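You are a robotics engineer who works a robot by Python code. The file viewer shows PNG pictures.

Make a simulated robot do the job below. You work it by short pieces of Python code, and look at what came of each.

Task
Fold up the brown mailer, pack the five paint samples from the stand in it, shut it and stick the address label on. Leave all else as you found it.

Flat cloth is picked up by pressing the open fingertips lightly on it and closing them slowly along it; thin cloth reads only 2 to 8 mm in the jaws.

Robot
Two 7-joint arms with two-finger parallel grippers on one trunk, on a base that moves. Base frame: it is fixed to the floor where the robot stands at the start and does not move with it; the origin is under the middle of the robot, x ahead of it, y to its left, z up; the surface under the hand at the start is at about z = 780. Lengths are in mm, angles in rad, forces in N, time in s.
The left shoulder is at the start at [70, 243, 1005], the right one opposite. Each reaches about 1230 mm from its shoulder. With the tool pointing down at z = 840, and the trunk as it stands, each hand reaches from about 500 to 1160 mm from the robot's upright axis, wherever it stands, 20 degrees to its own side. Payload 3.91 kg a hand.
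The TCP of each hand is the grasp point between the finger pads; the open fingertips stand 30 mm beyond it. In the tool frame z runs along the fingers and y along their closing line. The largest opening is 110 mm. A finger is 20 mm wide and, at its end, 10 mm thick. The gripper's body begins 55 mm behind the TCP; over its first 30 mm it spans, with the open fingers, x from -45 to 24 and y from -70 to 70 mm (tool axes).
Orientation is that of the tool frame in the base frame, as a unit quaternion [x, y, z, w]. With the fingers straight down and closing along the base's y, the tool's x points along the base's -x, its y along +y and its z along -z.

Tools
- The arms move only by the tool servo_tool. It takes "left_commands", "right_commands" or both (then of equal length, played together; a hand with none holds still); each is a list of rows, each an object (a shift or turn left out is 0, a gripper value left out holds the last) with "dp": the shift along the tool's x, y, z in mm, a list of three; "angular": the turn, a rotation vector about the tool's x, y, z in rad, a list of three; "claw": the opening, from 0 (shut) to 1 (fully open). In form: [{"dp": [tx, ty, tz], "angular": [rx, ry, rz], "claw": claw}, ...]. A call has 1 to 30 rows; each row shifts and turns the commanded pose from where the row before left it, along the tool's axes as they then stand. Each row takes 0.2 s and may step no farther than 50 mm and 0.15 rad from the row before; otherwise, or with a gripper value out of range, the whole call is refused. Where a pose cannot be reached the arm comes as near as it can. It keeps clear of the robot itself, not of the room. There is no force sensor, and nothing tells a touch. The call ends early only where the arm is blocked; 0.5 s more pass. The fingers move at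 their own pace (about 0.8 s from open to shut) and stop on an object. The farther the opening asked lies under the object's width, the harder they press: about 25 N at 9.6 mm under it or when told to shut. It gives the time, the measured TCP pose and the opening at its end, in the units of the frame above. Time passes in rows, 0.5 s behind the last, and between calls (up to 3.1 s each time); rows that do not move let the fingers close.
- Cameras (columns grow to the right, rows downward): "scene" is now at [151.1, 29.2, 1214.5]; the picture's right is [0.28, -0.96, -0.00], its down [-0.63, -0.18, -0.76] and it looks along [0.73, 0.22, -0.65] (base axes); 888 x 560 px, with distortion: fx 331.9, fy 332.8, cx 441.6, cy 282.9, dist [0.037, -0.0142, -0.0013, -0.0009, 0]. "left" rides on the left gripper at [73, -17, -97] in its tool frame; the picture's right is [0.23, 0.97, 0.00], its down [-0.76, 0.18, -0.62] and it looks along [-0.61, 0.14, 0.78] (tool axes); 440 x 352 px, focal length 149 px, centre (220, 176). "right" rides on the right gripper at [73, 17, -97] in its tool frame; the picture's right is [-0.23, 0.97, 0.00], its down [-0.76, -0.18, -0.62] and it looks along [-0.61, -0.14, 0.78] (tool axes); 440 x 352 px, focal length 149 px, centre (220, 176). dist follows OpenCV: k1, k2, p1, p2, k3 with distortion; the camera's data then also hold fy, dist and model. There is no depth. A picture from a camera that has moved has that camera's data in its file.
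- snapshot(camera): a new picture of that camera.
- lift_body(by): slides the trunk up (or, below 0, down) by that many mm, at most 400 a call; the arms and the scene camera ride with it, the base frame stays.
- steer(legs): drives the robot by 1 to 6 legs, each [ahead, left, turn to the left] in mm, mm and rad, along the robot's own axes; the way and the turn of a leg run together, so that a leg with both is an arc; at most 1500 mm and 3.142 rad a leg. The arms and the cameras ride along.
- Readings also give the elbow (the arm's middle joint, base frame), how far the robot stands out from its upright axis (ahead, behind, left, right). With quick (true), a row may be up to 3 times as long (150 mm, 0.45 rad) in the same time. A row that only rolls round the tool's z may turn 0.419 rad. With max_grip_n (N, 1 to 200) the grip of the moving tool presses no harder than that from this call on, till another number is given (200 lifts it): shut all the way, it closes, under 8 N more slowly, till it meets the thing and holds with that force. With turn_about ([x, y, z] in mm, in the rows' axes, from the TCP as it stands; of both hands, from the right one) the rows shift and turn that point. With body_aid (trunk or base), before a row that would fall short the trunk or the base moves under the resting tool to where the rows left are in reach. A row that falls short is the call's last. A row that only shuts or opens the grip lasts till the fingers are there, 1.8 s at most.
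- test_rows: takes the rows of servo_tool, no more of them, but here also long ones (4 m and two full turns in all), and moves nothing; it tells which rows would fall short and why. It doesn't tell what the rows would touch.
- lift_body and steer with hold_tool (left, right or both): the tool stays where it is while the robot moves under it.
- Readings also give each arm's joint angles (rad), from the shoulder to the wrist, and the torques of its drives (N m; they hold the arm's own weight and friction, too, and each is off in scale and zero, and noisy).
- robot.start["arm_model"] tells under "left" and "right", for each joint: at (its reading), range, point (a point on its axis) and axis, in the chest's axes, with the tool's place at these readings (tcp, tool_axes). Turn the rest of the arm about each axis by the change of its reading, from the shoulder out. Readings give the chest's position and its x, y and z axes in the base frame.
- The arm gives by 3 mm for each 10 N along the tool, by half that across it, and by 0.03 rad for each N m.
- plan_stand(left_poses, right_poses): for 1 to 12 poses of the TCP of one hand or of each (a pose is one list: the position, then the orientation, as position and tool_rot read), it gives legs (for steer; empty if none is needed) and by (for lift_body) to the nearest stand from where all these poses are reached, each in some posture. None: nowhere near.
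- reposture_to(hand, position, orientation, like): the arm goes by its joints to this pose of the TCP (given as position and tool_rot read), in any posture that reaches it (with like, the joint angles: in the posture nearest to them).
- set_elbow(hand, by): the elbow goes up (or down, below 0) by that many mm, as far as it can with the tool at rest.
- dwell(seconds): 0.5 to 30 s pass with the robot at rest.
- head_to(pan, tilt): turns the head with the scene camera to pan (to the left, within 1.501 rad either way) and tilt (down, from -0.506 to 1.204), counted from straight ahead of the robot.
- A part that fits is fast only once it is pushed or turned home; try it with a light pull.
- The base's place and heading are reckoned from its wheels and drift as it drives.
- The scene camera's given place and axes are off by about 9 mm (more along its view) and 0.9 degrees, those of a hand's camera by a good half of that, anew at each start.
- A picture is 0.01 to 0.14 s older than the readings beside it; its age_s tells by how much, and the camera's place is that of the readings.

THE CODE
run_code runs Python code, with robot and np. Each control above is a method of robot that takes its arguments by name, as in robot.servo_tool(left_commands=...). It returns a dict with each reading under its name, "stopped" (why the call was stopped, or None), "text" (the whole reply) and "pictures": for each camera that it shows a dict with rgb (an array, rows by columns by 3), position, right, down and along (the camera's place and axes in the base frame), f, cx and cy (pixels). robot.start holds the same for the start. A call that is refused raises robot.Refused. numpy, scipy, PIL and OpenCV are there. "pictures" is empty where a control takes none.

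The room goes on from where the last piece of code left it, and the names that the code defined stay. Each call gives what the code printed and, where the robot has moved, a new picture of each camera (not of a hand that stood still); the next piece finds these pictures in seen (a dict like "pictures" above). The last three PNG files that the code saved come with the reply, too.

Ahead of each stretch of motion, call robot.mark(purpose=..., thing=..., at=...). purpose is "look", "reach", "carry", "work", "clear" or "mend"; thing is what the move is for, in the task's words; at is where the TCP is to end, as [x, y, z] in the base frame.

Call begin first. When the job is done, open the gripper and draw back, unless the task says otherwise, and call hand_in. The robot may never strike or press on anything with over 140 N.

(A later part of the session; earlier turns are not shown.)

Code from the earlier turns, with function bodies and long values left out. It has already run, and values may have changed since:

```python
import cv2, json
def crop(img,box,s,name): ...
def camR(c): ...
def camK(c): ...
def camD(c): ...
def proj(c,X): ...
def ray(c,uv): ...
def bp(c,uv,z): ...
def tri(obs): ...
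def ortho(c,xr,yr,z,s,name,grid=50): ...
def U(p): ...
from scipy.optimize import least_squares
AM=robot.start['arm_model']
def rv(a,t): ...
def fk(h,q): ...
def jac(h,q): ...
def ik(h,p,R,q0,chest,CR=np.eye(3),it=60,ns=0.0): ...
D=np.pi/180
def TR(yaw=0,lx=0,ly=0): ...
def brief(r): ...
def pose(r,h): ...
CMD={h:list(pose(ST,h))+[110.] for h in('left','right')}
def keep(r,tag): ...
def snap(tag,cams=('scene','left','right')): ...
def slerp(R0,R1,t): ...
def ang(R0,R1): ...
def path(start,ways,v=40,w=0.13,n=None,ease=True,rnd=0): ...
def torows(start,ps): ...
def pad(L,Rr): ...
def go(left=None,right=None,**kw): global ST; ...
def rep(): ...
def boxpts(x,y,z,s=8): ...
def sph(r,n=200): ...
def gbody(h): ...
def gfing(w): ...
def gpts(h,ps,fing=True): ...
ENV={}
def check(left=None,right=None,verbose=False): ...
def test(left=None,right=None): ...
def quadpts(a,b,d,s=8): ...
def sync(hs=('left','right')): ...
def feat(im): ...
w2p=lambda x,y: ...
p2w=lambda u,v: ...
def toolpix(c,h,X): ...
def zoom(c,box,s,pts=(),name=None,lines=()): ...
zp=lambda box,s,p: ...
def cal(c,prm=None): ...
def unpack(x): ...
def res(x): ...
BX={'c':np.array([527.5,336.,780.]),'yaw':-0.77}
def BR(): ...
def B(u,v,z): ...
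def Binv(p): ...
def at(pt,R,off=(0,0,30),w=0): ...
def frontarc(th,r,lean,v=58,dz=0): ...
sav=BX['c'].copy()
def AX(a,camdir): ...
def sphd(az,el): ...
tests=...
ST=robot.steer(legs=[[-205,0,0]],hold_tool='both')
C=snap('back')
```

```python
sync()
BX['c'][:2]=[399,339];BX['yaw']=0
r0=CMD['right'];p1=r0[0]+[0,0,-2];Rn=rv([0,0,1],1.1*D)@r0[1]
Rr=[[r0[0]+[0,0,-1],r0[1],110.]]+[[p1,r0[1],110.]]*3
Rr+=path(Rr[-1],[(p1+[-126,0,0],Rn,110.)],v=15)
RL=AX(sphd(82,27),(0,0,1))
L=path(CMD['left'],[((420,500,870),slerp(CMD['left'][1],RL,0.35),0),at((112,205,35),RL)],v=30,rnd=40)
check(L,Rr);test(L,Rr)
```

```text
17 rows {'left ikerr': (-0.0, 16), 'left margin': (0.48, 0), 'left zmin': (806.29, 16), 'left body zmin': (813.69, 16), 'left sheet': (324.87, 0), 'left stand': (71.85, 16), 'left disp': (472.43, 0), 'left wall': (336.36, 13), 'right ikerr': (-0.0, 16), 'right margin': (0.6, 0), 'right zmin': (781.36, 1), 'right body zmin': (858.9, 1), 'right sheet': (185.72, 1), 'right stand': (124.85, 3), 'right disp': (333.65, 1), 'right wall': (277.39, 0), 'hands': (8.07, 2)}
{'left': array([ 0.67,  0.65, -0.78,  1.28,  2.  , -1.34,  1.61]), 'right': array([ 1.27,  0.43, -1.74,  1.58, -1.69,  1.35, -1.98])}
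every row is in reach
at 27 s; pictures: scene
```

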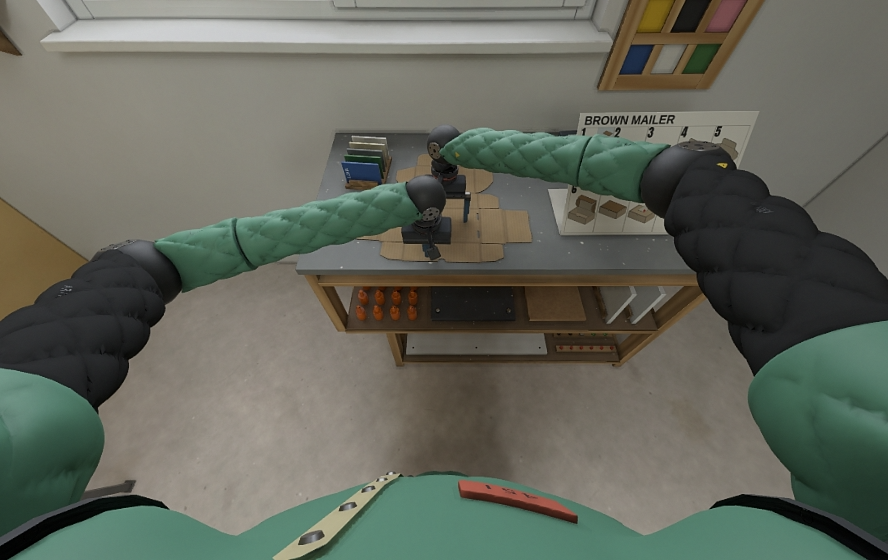

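```python
L=path(CMD['left'],[((385,490,865),slerp(CMD['left'][1],RL,0.12),0),at((112,205,35),RL)],v=30,rnd=40)
check(L,Rr)
robot.mark(purpose='carry',thing='brown mailer: slide its front over the table edge',at=list(Rr[-1][0]))
go(L,Rr)
C=snap('slid')
ortho(cal(C['scene']),(240,800),(-50,750),781.9,1.9,'o1.png',50);
ortho(cal(C['right']),(300,560),(100,600),781.9,3,'o2.png',50);
```

```text
19 rows {'left ikerr': (-0.0, 18), 'left margin': (0.48, 0), 'left zmin': (806.29, 18), 'left body zmin': (813.69, 18), 'left sheet': (326.27, 0), 'left stand': (71.85, 18), 'left disp': (475.38, 0), 'left wall': (337.62, 15), 'right ikerr': (-0.0, 18), 'right margin': (0.6, 0), 'right zmin': (781.36, 1), 'right body zmin': (858.9, 1), 'right sheet': (185.72, 1), 'right stand': (124.85, 3), 'right disp': (333.65, 1), 'right wall': (277.39, 0), 'hands': (32.67, 2)}
{'left': array([ 0.68,  0.66, -0.79,  1.28,  2.01, -1.33,  1.6 ]), 'right': array([ 1.28,  0.43, -1.74,  1.58, -1.68,  1.35, -1.98])}
left p [515.7 568.2 827.9] err [ 0.98 -2.27 -0.92] rot err [-0.1  0.1  0.1] w 0.0 q [ 0.68  0.67 -0.81  1.31  2.01 -1.31  1.62]
right p [420.  333.7 814.1] err [1.9 0.6 1.4] rot err [-0.1 -0.2 -0.4] w 109.8 q [ 1.24  0.45 -1.68  1.6  -1.73  1.4  -1.97]
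at 32 s; pictures: scene, right, left, o1.png, o2.png
```

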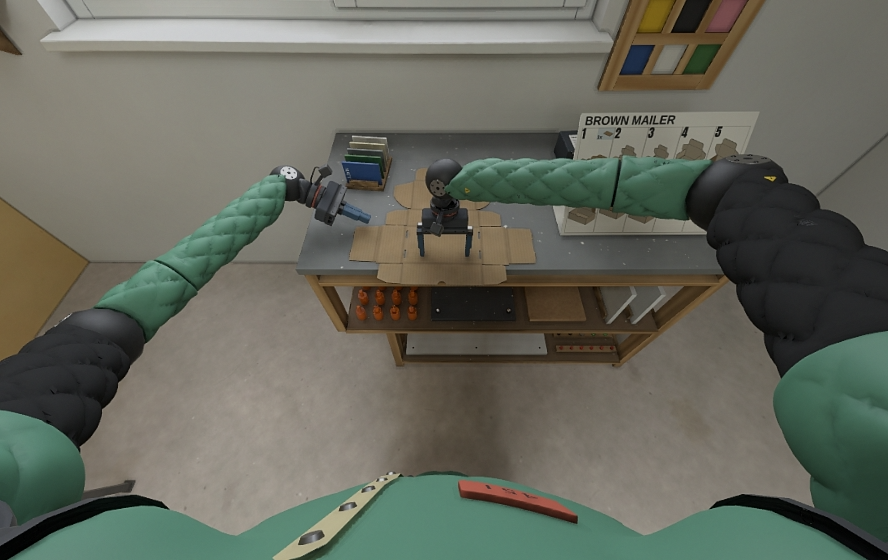

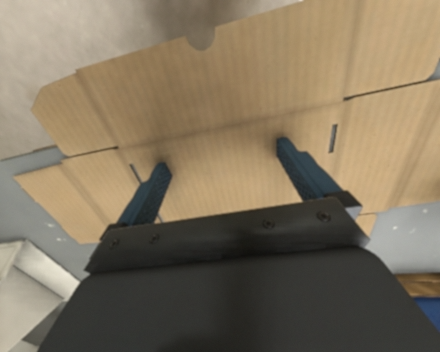

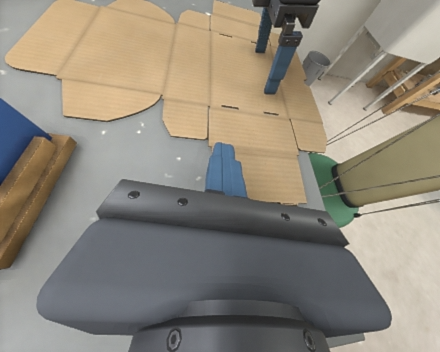

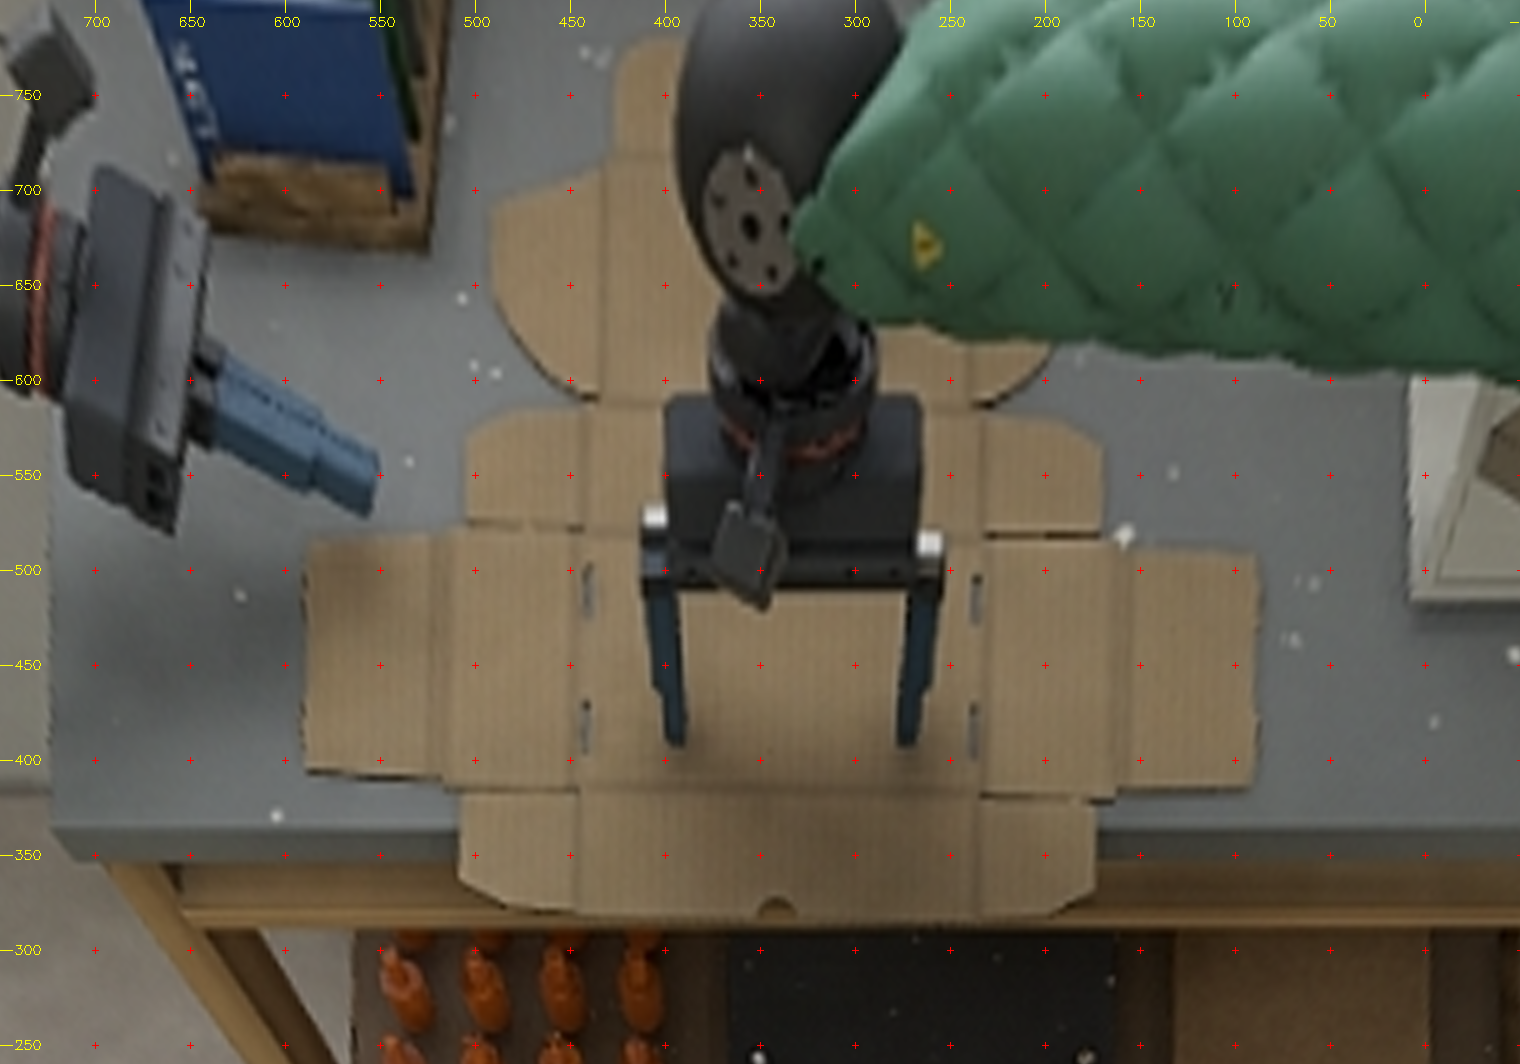

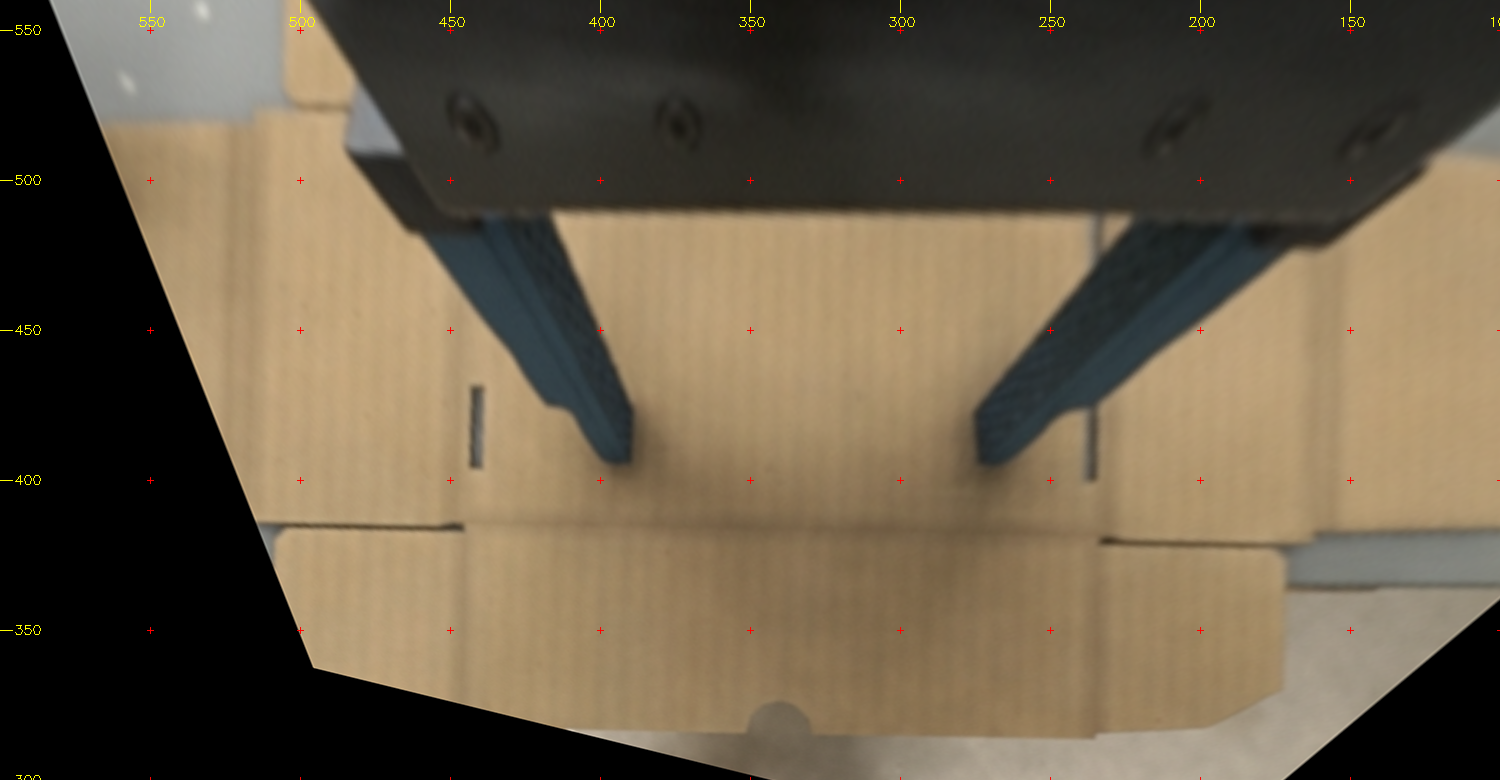

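```python
r0=CMD['right'];p1=r0[0]+[0,0,-3.5]
Rr=[[r0[0]+[0,0,-2],r0[1],110.],[p1,r0[1],110.]]
Rr+=path(Rr[-1],[(p1+[-53,0,0],r0[1],110.)],v=11)
BX['c'][:2]=[398,340];BX['yaw']=-1.0
Rr+=[Rr[-1]]
Rr+=path(Rr[-1],[(Rr[-1][0]+[0,0,12],r0[1],110.),at((-58,-5,8),TR(0,-20),(10,0,30),110)],v=12,w=0.11,ease=False)
check(None,Rr)
robot.mark(purpose='carry',thing='brown mailer: slide its front over the table edge',at=list(Rr[-1][0]))
go(None,Rr)
C=snap('slid2')
ortho(cal(C['scene']),(240,800),(-50,750),782.3,1.9,'o1.png',50);
ortho(cal(C['right']),(240,500),(100,600),782.3,3,'o2.png',50);
```

```text
16 rows {'right ikerr': (-0.0, 15), 'right margin': (0.52, 15), 'right zmin': (777.86, 1), 'right body zmin': (855.4, 1), 'right sheet': (224.72, 1), 'right stand': (217.88, 1), 'right disp': (393.2, 1), 'right wall': (401.07, 0), 'hands': (144.0, 1)}
{'left': array([ 0.64,  0.62, -0.7 ,  1.28,  1.93, -1.38,  1.63]), 'right': array([ 1.31,  0.5 , -1.89,  1.97, -2.34,  1.29, -1.45])}
left p [515.7 567.9 827.9] err [ 0.98 -2.57 -0.92] rot err [0.  0.1 0. ] w 0.0 q [ 0.69  0.67 -0.81  1.31  2.01 -1.31  1.62]
right p [339.1 333.8 820.4] err [ 0.04 -2.23  0.59] rot err [-0.1  0.1  0.1] w 109.9 q [ 1.23  0.53 -1.8   1.98 -2.38  1.35 -1.5 ]
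at 36 s; pictures: scene, right, o1.png, o2.png
```

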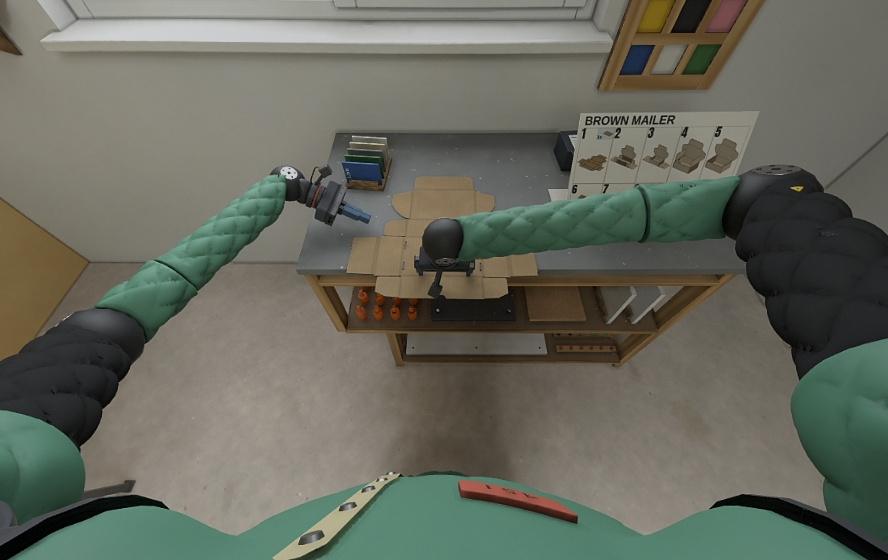

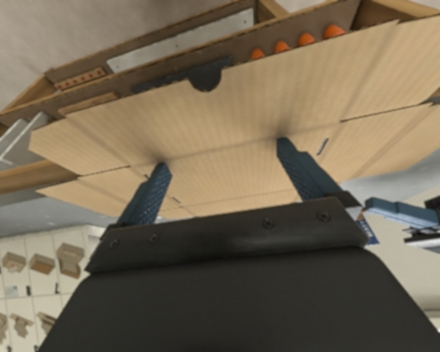

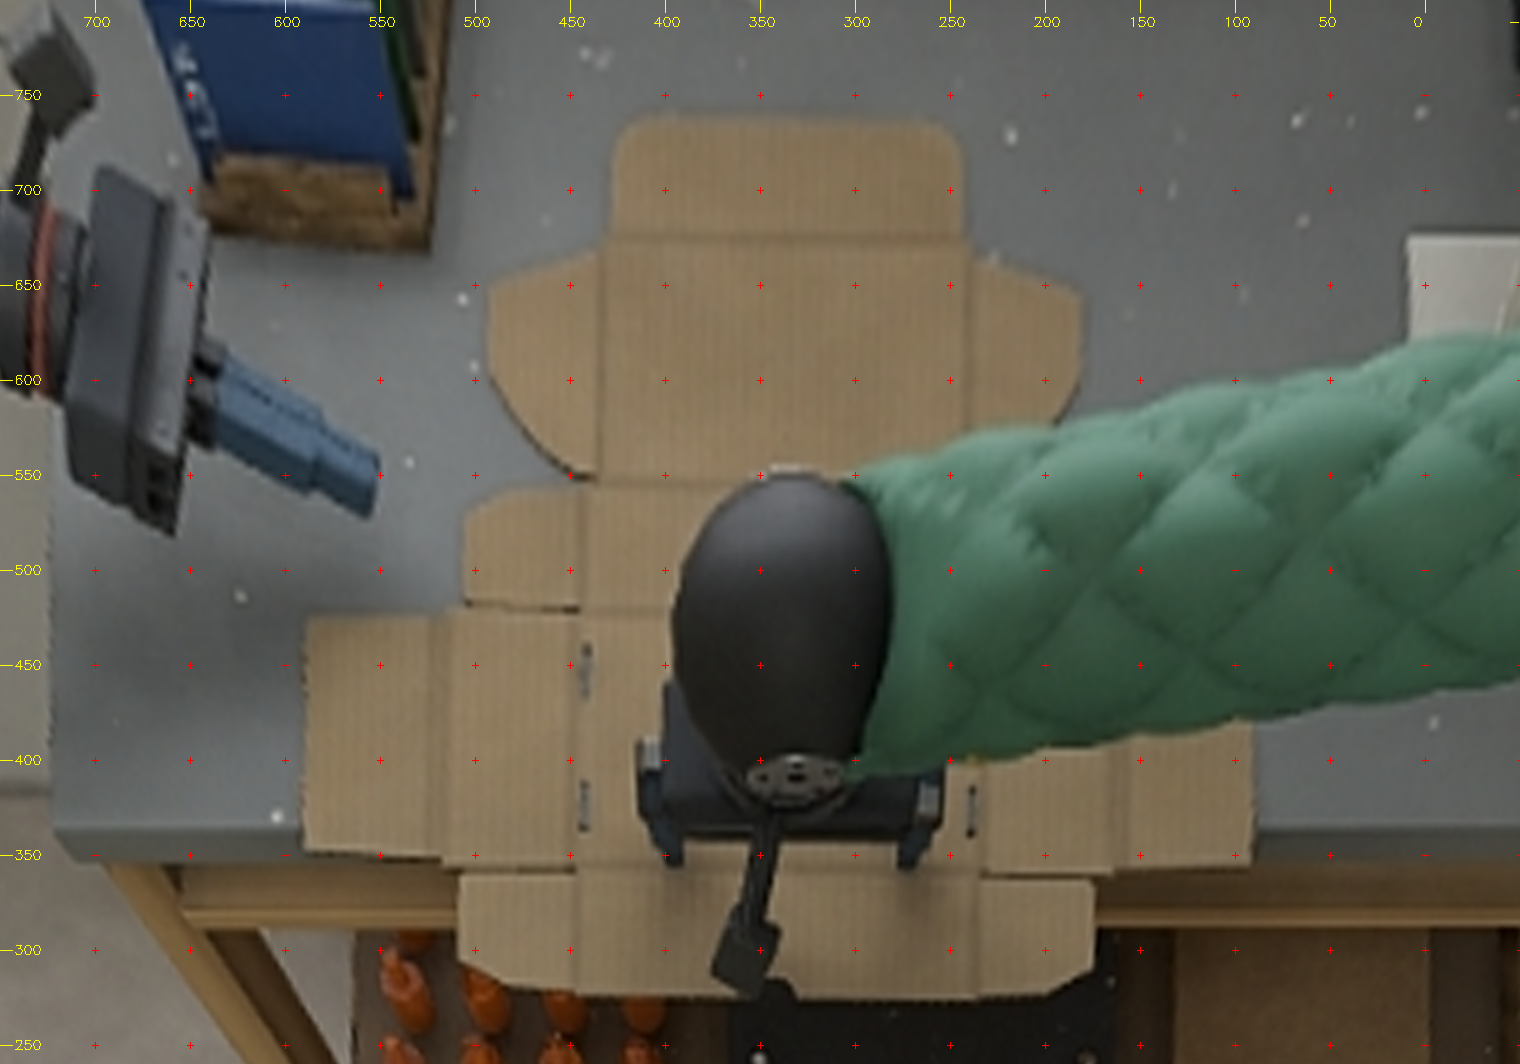

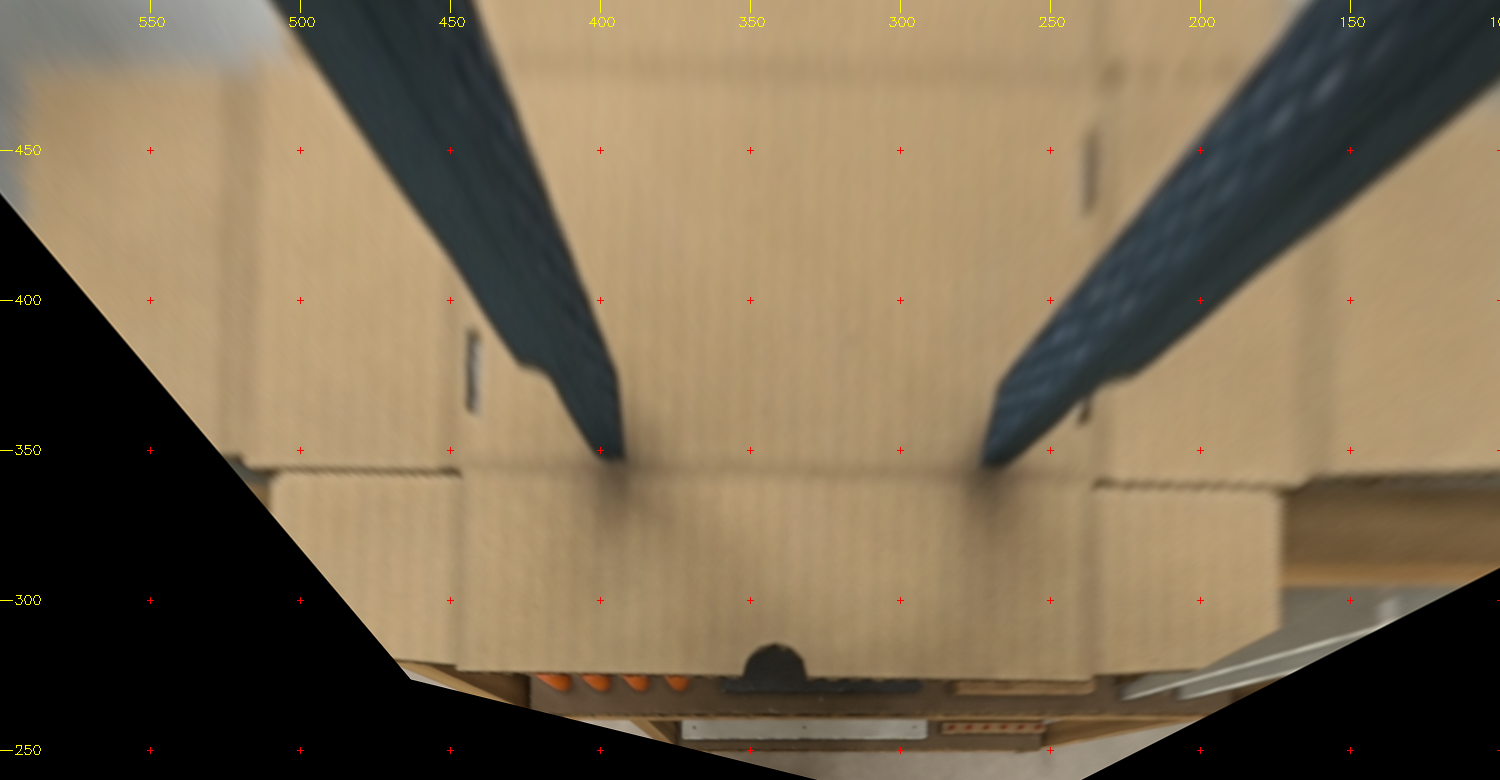

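```python
BX['c'][:2]=[410,341];BX['yaw']=-1.3
def atw(p,R,off=(0,0,30),w=0): return [np.array(p,float)-R@np.array(off,float),R,w]
Rh=TR(-1,-22)
a=atw((347,336,784),Rh,(10,0,30),110);b=atw((347.5,336,773.3),Rh,(10,0,30),110)
Rr=path(CMD['right'],[a],n=2,ease=False)+path(a,[b],n=6,ease=False)
robot.mark(purpose='work',thing='brown mailer: rock it on the table edge to get under the back wall',at=list(b[0]))
go(None,Rr)
C=snap('tilt')
zoom(C['scene'],(300,140,580,320),5,name='z.png');zoom(C['left'],(0,0,440,230),3.5,name='z2.png');
```

```text
left p [515.6 568.1 828. ] err [ 0.88 -2.37 -0.82] rot err [0.1 0.2 0.2] w 0.0 q [ 0.69  0.67 -0.81  1.3   2.01 -1.31  1.62]
right p [345.6 334.2 807.7] err [ 0.07 -1.63  2.84] rot err [-0.1 -0.3 -0.1] w 109.8 q [ 1.21  0.53 -1.81  1.97 -2.44  1.33 -1.49]
at 38 s; pictures: scene, right, z.png, z2.png
```

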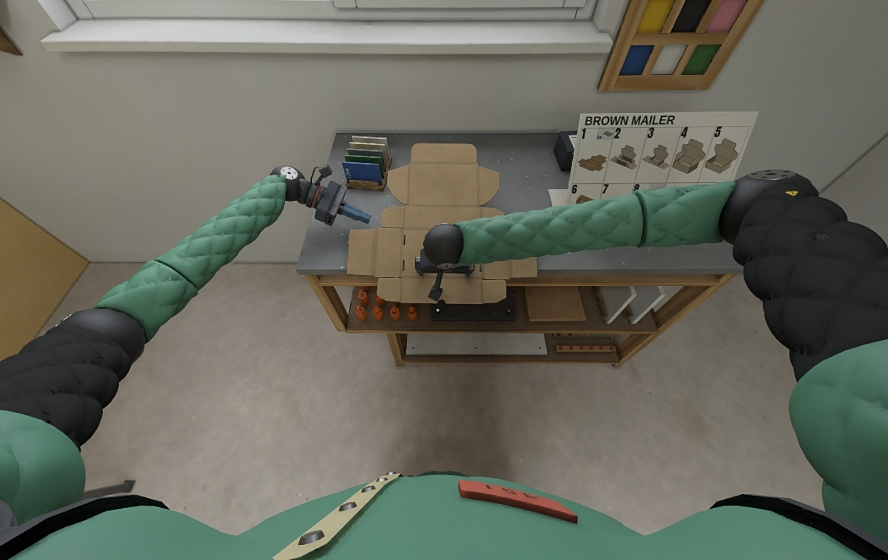

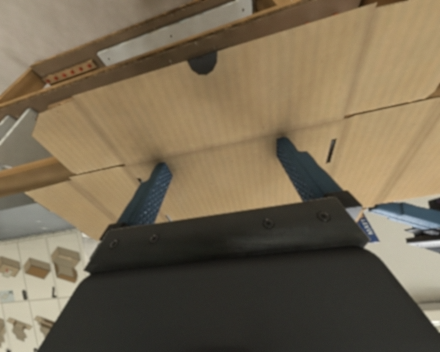

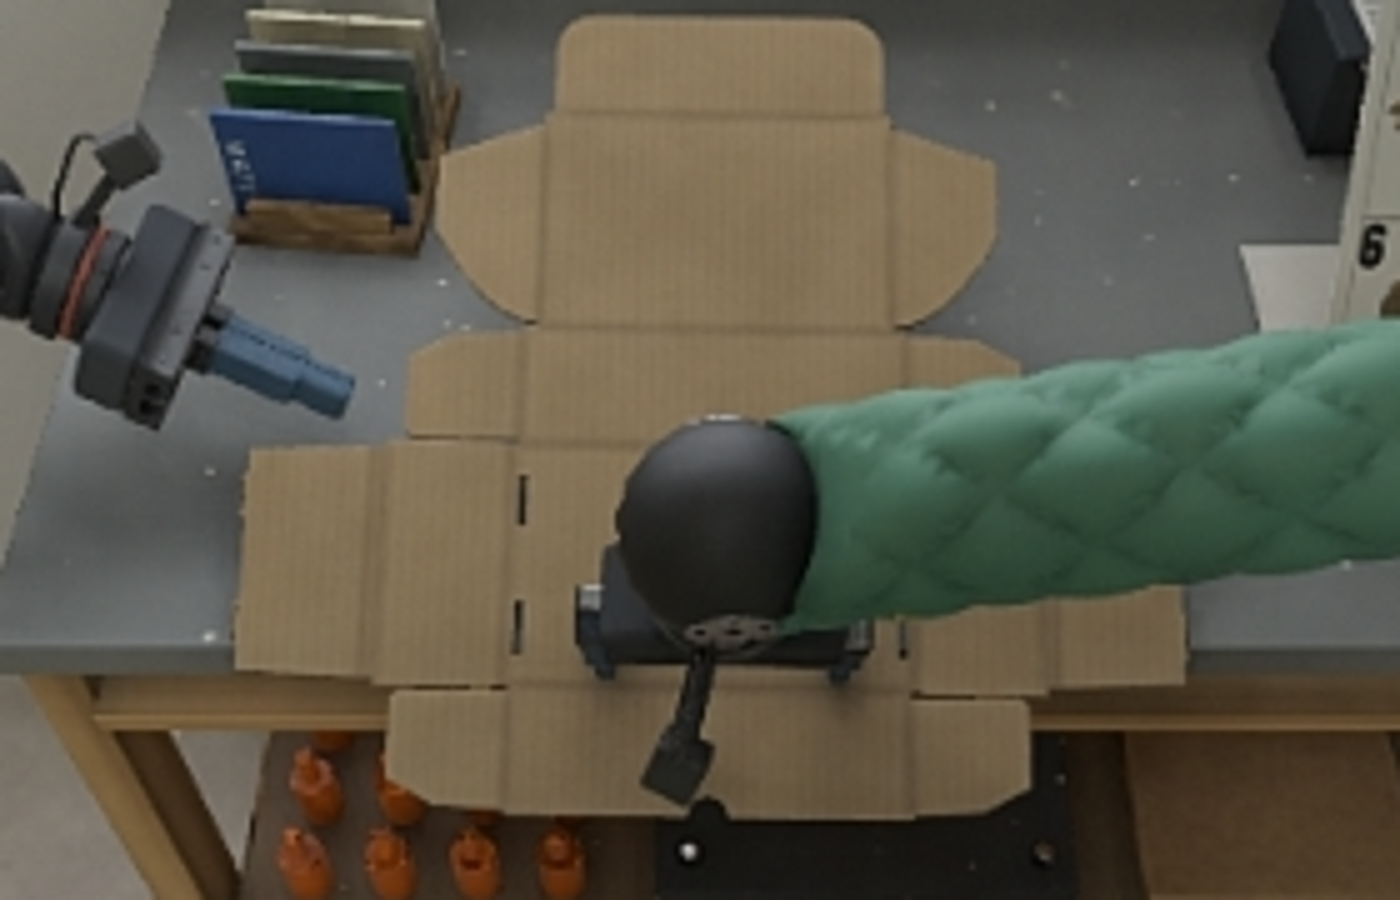

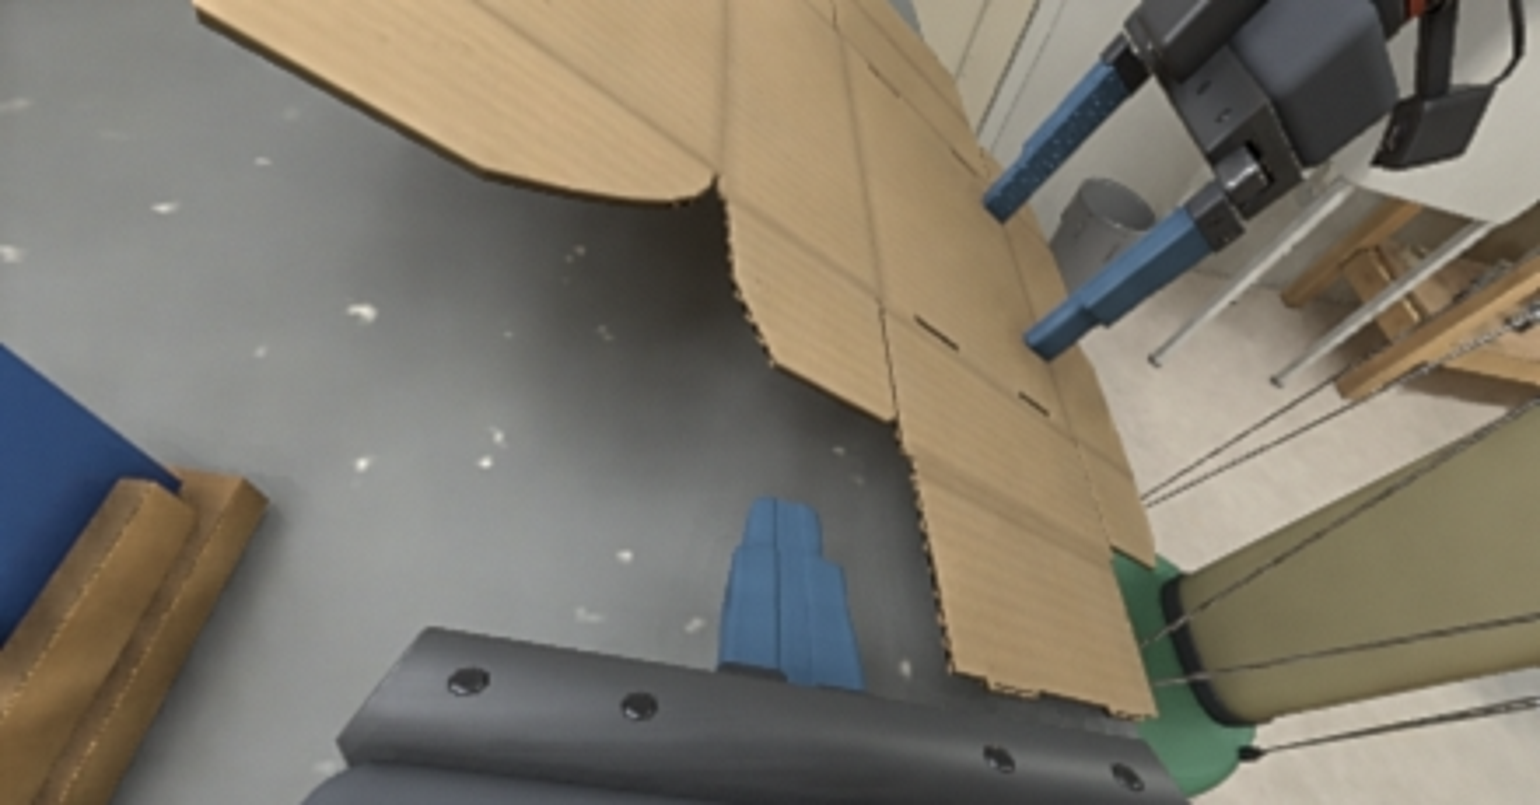

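```python
def mir(p,su,sv): return [(su*a,sv*b) for a,b in p]
PAN={'base':(None,None,None,[(-66.7,-108.5),(66.7,-108.5),(66.7,108.5),(-66.7,108.5)]),
'F':('base',(-66.7,0),(0,1,0),[(-66.7,-105),(-135.3,-105),(-135.3,-11),(-127,-8),(-124,0),(-127,8),(-135.3,11),(-135.3,105),(-66.7,105)]),
'K':('base',(66.7,0),(0,-1,0),[(66.7,-105),(134.7,-105),(134.7,105),(66.7,105)]),
'lid':('K',(134.7,0),(0,-1,0),[(134.7,-96.5),(264.5,-96.5),(264.5,96.5),(134.7,96.5)]),
'tuck':('lid',(264.5,0),(0,-1,0),[(264.5,-92.5),(308,-92.5),(321,-87),(326.5,-74),(326.5,74),(321,87),(308,92.5),(264.5,92.5)])}
ear=[(69,105),(133.5,105),(131,143),(117,167),(72,167),(69,164)]
for s,n_ in((1,'l'),(-1,'r')):
    PAN['Fe'+n_]=('F',(0,105*s),(s,0,0),mir(ear,-1,s));PAN['Ke'+n_]=('K',(0,105*s),(s,0,0),mir(ear,1,s))
    PAN['d'+n_]=('lid',(0,96.5*s),(s,0,0),mir([(135.5,96.5),(137,108),(143,119),(155,132),(172,145),(191,156.5),(240,156.5),(258,96.5)],1,s))
    PAN['o'+n_]=('base',(0,108.5*s),(s,0,0),mir([(-67.5,108.5),(67.5,108.5),(67.5,175.5),(-67.5,175.5)],1,s))
    PAN['s'+n_]=('o'+n_,(0,175.5*s),(s,0,0),mir([(-63.5,175.5),(63.5,175.5),(63.5,183.5),(-63.5,183.5)],1,s))
    PAN['i'+n_]=('s'+n_,(0,183.5*s),(s,0,0),mir([(-63.5,183.5),(63.5,183.5),(61,250),(-61,250)],1,s))
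A={k:0. for k in PAN};A['tilt']=0.
def frames(A):
    R=BR();p=BX['c']+[0,0,1.1]
    if A.get('tilt'):
        Rt=rv([0,-1,0],A['tilt']*D);o=np.array([364,0,780.2]);R=Rt@R;p=Rt@(p-o)+o
    T={'base':(R,p)}
    for k,(par,o,ax,_) in PAN.items():
        if par: Rp,pp=T[par];Ri=rv(ax,A[k]*D);o=np.array([*o,0.]);T[k]=(Rp@Ri,Rp@(o-Ri@o)+pp)
    return T
def PP(A,k,u,v,n=0): R,p=frames(A)[k];return R@np.array([u,v,n],float)+p
def polys(A):
    T=frames(A);return {k:np.c_[np.array(PAN[k][3],float),np.zeros(len(PAN[k][3]))]@T[k][0].T+T[k][1] for k in PAN}
def fill(poly,s=4):
    P_=np.array(poly,np.float32);lo,hi=P_.min(0),P_.max(0)
    g=[(a,b) for a in np.arange(lo[0],hi[0],s) for b in np.arange(lo[1],hi[1],s) if cv2.pointPolygonTest(P_,(float(a),float(b)),False)>0]
    for a,b in zip(P_,np.roll(P_,-1,0)): g+=[tuple(a+(b-a)*t) for t in np.linspace(0,1,int(np.linalg.norm(b-a)/2.5)+2)]
    return np.c_[np.array(g),np.zeros(len(g))]
FIL={k:fill(PAN[k][3]) for k in PAN}
def cardpts(A,keys=None):
    T=frames(A);return {k:FIL[k]@T[k][0].T+T[k][1] for k in (keys or PAN)}
def sdbox(X,x,y,z):
    c=np.array([np.mean(x),np.mean(y),np.mean(z)]);h=np.array([x[1]-x[0],y[1]-y[0],z[1]-z[0]])/2;q=np.abs(X-c)-h
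    return np.linalg.norm(np.maximum(q,0),axis=1)+np.minimum(q.max(1),0)
def gdist(h,ps,X):
    "signed distances of points to fingers, and to the rest of the hand"
    X=(X-ps[0])@ps[1];w=max(ps[2],0);Y=X.copy();Y[:,1]=np.abs(Y[:,1]);cy=-17 if h=='left' else 17
    f=np.minimum.reduce([sdbox(Y,(-10,10),(w/2,w/2+10),(3,30)),sdbox(Y,(-10,10),(w/2,w/2+16),(-42,3)),sdbox(Y,(-12,12),(w/2,w/2+20),(-55,-42))])
    b=np.minimum.reduce([sdbox(X,(-45,24),(-66,66),(-112,-55)),sdbox(X,(-42,42),(-42,42),(-150,-110)),np.linalg.norm(X-[0,0,-190],axis=1)-56,sdbox(X,(58,98),(cy-18,cy+18),(-128,-88))])
    return f,b
def clear(h,ps,A,lim=12):
    o={}
    for k,X in cardpts(A).items():
        f,b=gdist(h,ps,X)
        if f.min()<lim:o['f:'+k]=round(f.min(),1)
        if b.min()<lim:o['B:'+k]=round(b.min(),1)
    return {k:float(v) for k,v in o.items()}
def over(c,A,box=None,s=3,name=None,keys=None):
    c=cal(c);box=box or (0,0,c['rgb'].shape[1],c['rgb'].shape[0]);ls=[]
    for k,P_ in polys(A).items():
        if keys and k not in keys: continue
        Q=np.vstack([P_,P_[:1]]);Q=np.vstack([a+(b-a)*np.linspace(0,1,5)[:,None] for a,b in zip(Q,Q[1:])]);ls.append(proj(c,Q))
    return zoom(c,box,s,name=name,lines=ls)
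def fit(A,obs,keys,prior=None):
    "obs: (camera, panel, u, v, pixel); keys: angles, or x, y, yaw"
    def put(x):
        for k,t in zip(keys,x):
            if k=='x':BX['c'][0]=t
            elif k=='y':BX['c'][1]=t
            elif k=='yaw':BX['yaw']=t
            else:A[k]=t
    g=lambda k:BX['c'][0] if k=='x' else BX['c'][1] if k=='y' else BX['yaw'] if k=='yaw' else A[k]
    x0=np.array([g(k) for k in keys],float)
    def f(x):
        put(x);return np.concatenate([proj(cal(c),PP(A,k,u,v))-np.array(uv) for c,k,u,v,uv in obs]+[(x-x0)*0.02])
    s=least_squares(f,x0,loss='soft_l1');put(s.x);print({k:round(float(t),1) for k,t in zip(keys,s.x)},'res',np.round(f(s.x)[:2*len(obs)],1))
zs=lambda p:zp((300,140),5,p);zl=lambda p:zp((0,0),3.5,p)
A['tilt']=21
fit(A,[(C['scene'],'lid',264.5,96.5,zs((549,115))),(C['scene'],'lid',264.5,-96.5,zs((888,119))),(C['scene'],'K',134.7,96.5,zs((538,326))),(C['scene'],'K',134.7,-96.5,zs((897,329))),(C['scene'],'il',-61,250,zs((236,667))),(C['scene'],'il',61,250,zs((252,450))),(C['scene'],'ir',-61,-250,zs((1184,682))),(C['scene'],'base',66.7,108.5,zs((513,441))),(C['scene'],'F',-135.3,105,zs((505,813))),(C['scene'],'F',-135.3,-105,zs((915,818))),
(C['left'],'dl',240,156.5,zl((196,8))),(C['left'],'dl',191,156.5,zl((483,165))),(C['left'],'K',134.7,96.5,zl((718,176))),(C['left'],'il',61,250,zl((955,668))),(C['left'],'il',-61,250,zl((1155,712))),(C['left'],'Kel',117,167,zl((776,358)))],['x','y','yaw','tilt','K','lid','ol'])
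over(C['scene'],A,(300,140,580,320),5,'z.png');over(C['left'],A,(0,0,440,230),3.5,'z2.png');
```

```text
{'x': 410.6, 'y': 337.2, 'yaw': -0.7, 'tilt': 22.5, 'K': -2.3, 'lid': -0.4, 'ol': -0.1} res [ 0.7  0.1  1.   0.2  1.2  0.  -0.3  0.4  0.4  0.4  0.3 -0.5  1.7  0.1  0.8  0.2  0.8  0.1  0.2  0.3 -6.7 -0.   1.1  3.4  1.1 -0.6  0.2  0.3  0.1
  1.5 -0.6 -0.2]
at 38 s; pictures: z.png, z2.png
```

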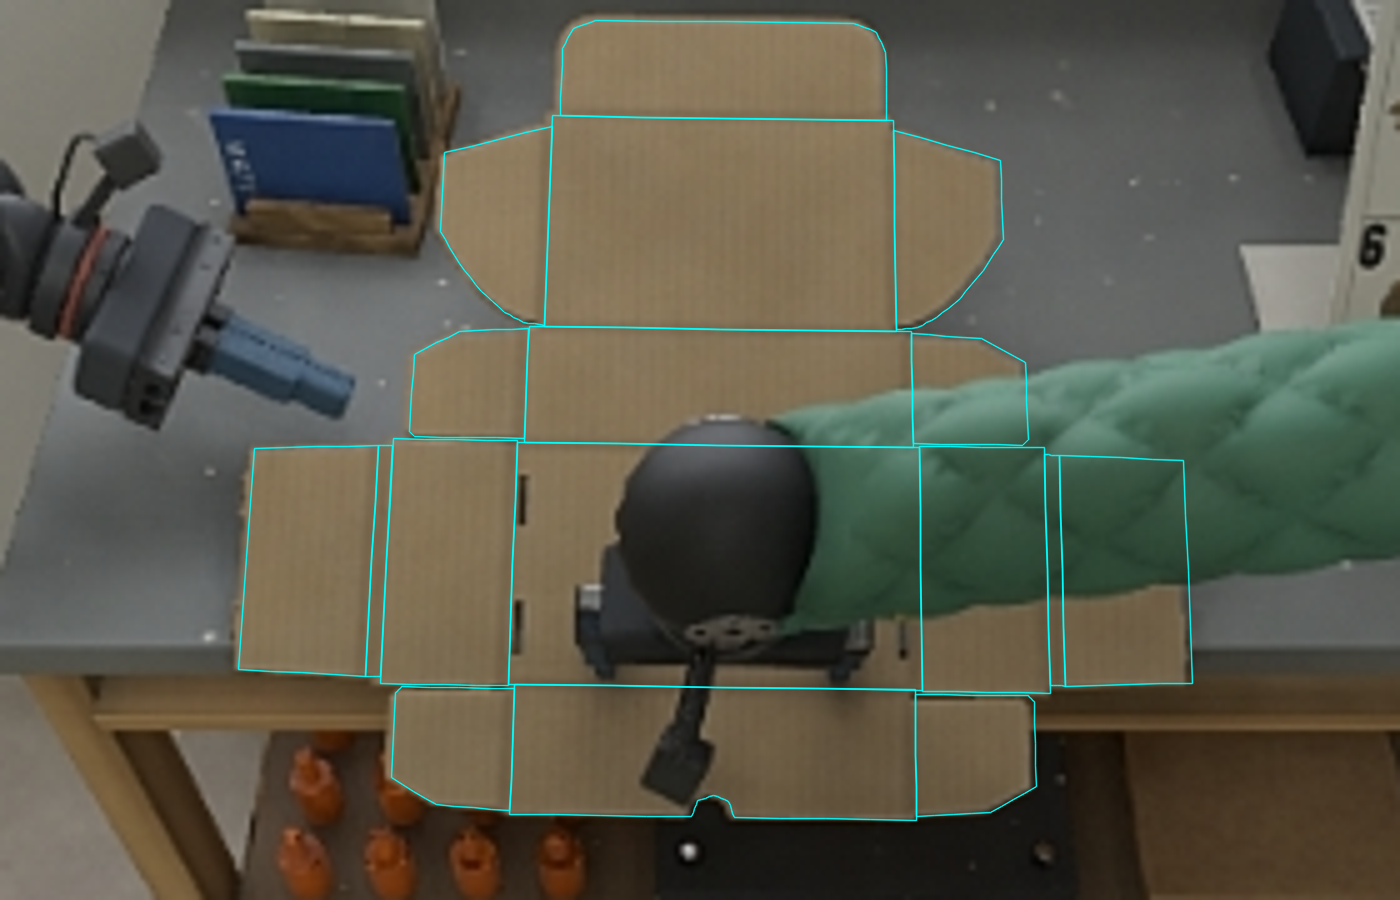

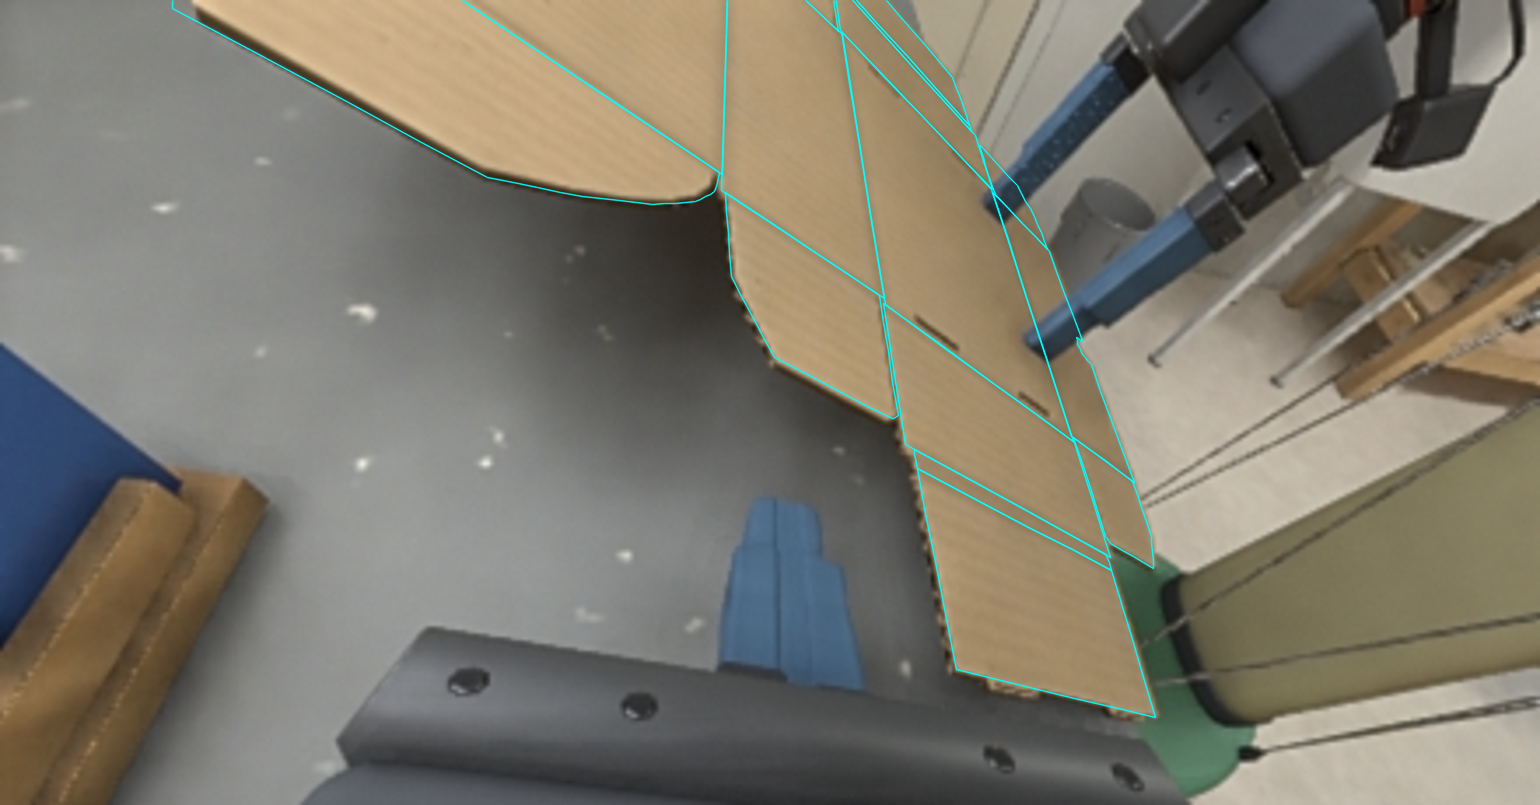

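```python
BX['c'][1]=339
def touch(A,k,u,v,R,side=-1,gap=0,w=0,fy=None):
    "fingertip on the outer (side -1) or inner (+1) face of panel k at its flat place u, v"
    Rk,pk=frames(A)[k];n=Rk[:,2]*side;X=Rk@np.array([u,v,0.])+pk+n*(1+gap)
    ys=(-9,9) if fy is None else (fy*w/2,fy*(w/2+9))
    cs=np.array([(a,b,30) for a in(-10,10) for b in ys],float)@R.T;m=cs.mean(0)
    return [X-m+n*(m@n-(cs@n).min()),R,w]
def give(R,F): Fl=R.T@np.array(F,float);return R@(Fl*[.15,.15,.3])
def wa(A,**k): d=dict(A);d.update(k);return d
Rb=lambda az,el:AX(sphd(az,el),(0,0,1))
ins=touch(A,'K',116,86,Rb(84,9),gap=13)
pre=[ins[0]+ins[1][:,2]*-95+[0,0,-14],ins[1],0]
Lin=path(CMD['left'],[pre,ins],v=22,rnd=15)
print([clear('left',p,A) for p in Lin]);print(Binv(ins[0]+ins[1][:,2]*30))
check(Lin)
A0=wa(A,tilt=0,lid=0,ol=0)
for th,az,el in[(50,80,9),(65,74,11),(80,68,13),(100,62,17),(115,60,20),(130,58,24)]:
    p=touch(wa(A0,K=th),'K',118,84,Rb(az,el));print(th,Binv(p[0]+p[1][:,2]*30),clear('left',p,wa(A0,K=th),20),gpts('left',p)[:,2].min().round(),ENV['stand'].query(gpts('left',p))[0].min().round())
Rh=TR(-1,-38);hold=at((3,-8,2.3),Rh,(10,0,30),110)
for th in(115,125,135): print(th,clear('right',hold,wa(A0,K=th),30))
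check(None,path(CMD['right'],[hold]));test(None,path(CMD['right'],[hold]))
```

```text
[{}, {}, {}, {}, {'B:il': 8.3}, {'f:Kel': 8.5, 'B:il': 5.8}, {'f:Kel': 5.6, 'B:il': 3.2}, {'f:Kel': 0.3, 'B:Kel': 9.3, 'B:ol': 7.8, 'B:sl': 1.2, 'B:il': 1.2}, {'f:K': 11.4, 'f:Kel': -0.3, 'B:Kel': 2.2, 'B:ol': 0.7, 'B:sl': 0.5, 'B:il': 1.1}]
[112.98  85.97  36.97]
9 rows {'left ikerr': (-0.0, 8), 'left margin': (0.57, 3), 'left zmin': (786.02, 8), 'left body zmin': (786.02, 8), 'left sheet': (413.53, 8), 'left stand': (50.08, 3), 'left disp': (507.23, 8), 'left wall': (343.37, 0), 'hands': (143.69, 8)}
{'left': array([ 0.57,  0.39, -0.55,  1.17,  2.  , -1.37,  1.57]), 'right': array([ 1.25,  0.51, -1.86,  1.94, -2.41,  1.29, -1.47])}
50 [110.66  84.    31.18] {'f:K': 0.6, 'f:lid': 9.8, 'f:Kel': -2.4, 'B:Kel': 4.6, 'f:dl': 9.7, 'B:ol': 7.4, 'B:sl': 0.2, 'B:il': -0.7} 780.0 48.0
65 [100.59  84.    41.9 ] {'f:K': 0.7, 'f:lid': 8.4, 'f:Kel': -0.0, 'B:Kel': 8.7, 'f:dl': 8.3, 'B:dl': 17.0, 'B:ol': 17.9, 'B:sl': 14.1, 'B:il': 12.9} 794.0 37.0
80 [87.19 84.   49.58] {'f:K': 0.7, 'f:lid': 6.6, 'f:Kel': 3.0, 'B:Kel': 13.5, 'f:dl': 6.7} 805.0 30.0
100 [66.87 84.   53.22] {'f:K': 0.2, 'f:lid': 5.4, 'f:Kel': 7.0, 'B:Kel': 19.1, 'f:dl': 7.3} 815.0 36.0
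115 [54.6  84.   52.06] {'f:K': 0.8, 'f:lid': 6.4, 'f:Kel': 7.6, 'f:dl': 10.9} 819.0 46.0
130 [42.27 84.   47.56] {'f:K': 1.5, 'f:lid': 9.2, 'f:Kel': 8.0, 'f:dl': 13.4} 819.0 58.0
115 {'f:base': 1.0, 'B:lid': 21.7}
125 {'f:base': 1.0, 'B:lid': 0.0, 'B:tuck': -3.0, 'B:dr': 21.7}
135 {'f:base': 1.0, 'f:K': 19.9, 'f:lid': 10.8, 'B:lid': -25.2, 'B:tuck': -47.8, 'f:dr': 18.7, 'B:dr': 21.9}
5 rows {'right ikerr': (-0.0, 4), 'right margin': (0.18, 4), 'right zmin': (773.74, 0), 'right body zmin': (818.92, 4), 'right sheet': (261.83, 4), 'right stand': (262.44, 4), 'right disp': (436.98, 4), 'right wall': (534.05, 4), 'hands': (162.99, 4)}
{'left': array([ 0.67,  0.64, -0.76,  1.27,  1.98, -1.35,  1.61]), 'right': array([ 1.33,  0.48, -1.98,  1.9 , -2.68,  1.25, -1.3 ])}
every row is in reach
at 38 s; pictures: scene
```

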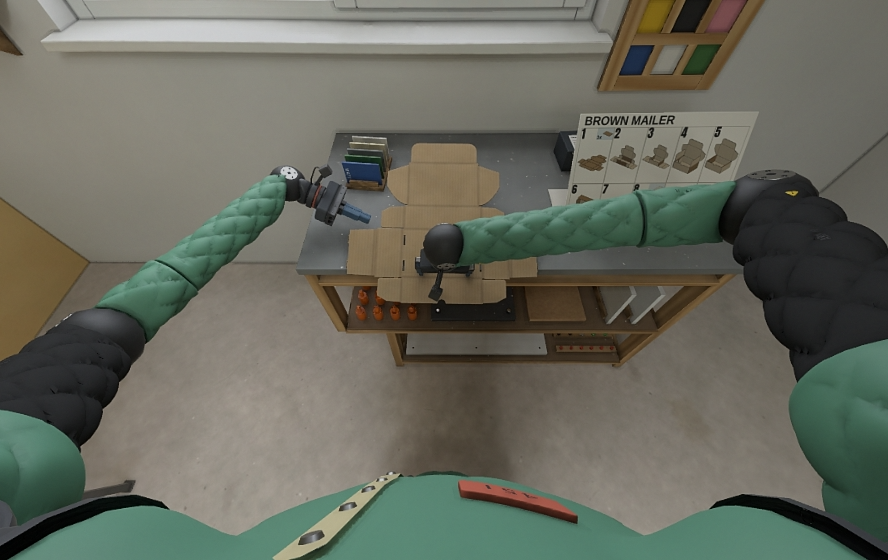

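```python
ins=touch(A,'lid',148,80,Rb(80,8),gap=11)
pre=[ins[0]+ins[1][:,2]*-95+[0,0,-14],ins[1],0]
Lin=path(CMD['left'],[pre,ins],v=22,rnd=15)
print([clear('left',p,A) for p in Lin]);print(Binv(ins[0]+ins[1][:,2]*30))
check(Lin)
for th in(35,40,45): print(th,clear('left',ins,wa(A0,K=th),20))
for th,az,el in[(45,80,8),(55,78,9),(65,76,10),(80,72,12),(100,66,16),(115,62,20),(130,60,24)]:
    p=touch(wa(A0,K=th),'lid',150,80,Rb(az,el));print(th,Binv(p[0]+p[1][:,2]*30),clear('left',p,wa(A0,K=th),20),gpts('left',p)[:,2].min().round(),ENV['stand'].query(gpts('left',p))[0].min().round())
```

```text
[{}, {}, {}, {}, {}, {}, {}, {'f:dl': 10.7}, {'f:lid': 11.4, 'B:Kel': 11.1, 'f:dl': 7.7, 'B:dl': 7.6}, {'f:K': 10.7, 'f:lid': 10.5, 'f:Kel': 11.3, 'B:Kel': 4.3, 'f:dl': 6.7, 'B:dl': 2.3}]
[142.2   79.94  49.74]
10 rows {'left ikerr': (-0.0, 9), 'left margin': (0.46, 4), 'left zmin': (796.52, 4), 'left body zmin': (796.52, 4), 'left sheet': (407.99, 9), 'left stand': (6.39, 4), 'left disp': (490.01, 9), 'left wall': (299.72, 4), 'hands': (167.41, 9)}
{'left': array([ 0.66,  0.34, -0.56,  1.03,  2.02, -1.47,  1.53]), 'right': array([ 1.25,  0.51, -1.86,  1.94, -2.41,  1.29, -1.47])}
35 {'f:K': 10.1, 'f:lid': -4.8, 'f:Kel': 10.7, 'B:Kel': 8.1, 'f:dl': -7.4, 'B:dl': -1.3}
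40 {'f:K': 13.1, 'f:lid': -1.6, 'f:Kel': 13.3, 'B:Kel': 8.1, 'f:dl': -4.7, 'B:dl': 1.3}
45 {'f:K': 16.6, 'f:lid': 4.9, 'f:Kel': 17.1, 'B:Kel': 8.1, 'f:dl': 1.2, 'B:dl': 4.9}
45 [135.81  80.    49.79] {'f:K': 10.6, 'f:lid': 0.4, 'f:Kel': 10.7, 'B:Kel': 7.1, 'f:dl': -2.1, 'B:dl': 4.3} 797.0 23.0
55 [126.07  80.    61.22] {'f:K': 10.7, 'f:lid': 1.0, 'f:Kel': 11.1, 'B:Kel': 9.6, 'f:dl': -1.4, 'B:dl': 5.3} 810.0 26.0
65 [114.11  80.    70.91] {'f:K': 9.3, 'f:lid': 0.7, 'f:Kel': 11.2, 'B:Kel': 11.7, 'f:dl': -0.6, 'B:dl': 5.9} 822.0 33.0
80 [92.76 80.   81.09] {'f:K': 6.2, 'f:lid': 0.7, 'f:Kel': 13.0, 'B:Kel': 15.1, 'f:dl': 1.3, 'B:dl': 6.5} 835.0 45.0
100 [61.83 80.   84.83] {'f:K': 7.2, 'f:lid': 0.6, 'f:Kel': 14.2, 'f:dl': 4.5, 'B:dl': 11.9} 845.0 63.0
115 [41.29 80.   81.16] {'f:K': 9.0, 'f:lid': 0.9, 'f:Kel': 16.0, 'f:dl': 5.0, 'B:dl': 19.7} 848.0 77.0
130 [21.86 80.   72.22] {'f:K': 9.9, 'f:lid': 1.0, 'f:Kel': 17.5, 'f:dl': 5.1} 843.0 93.0
at 38 s; pictures: none, as the robot has not moved
```

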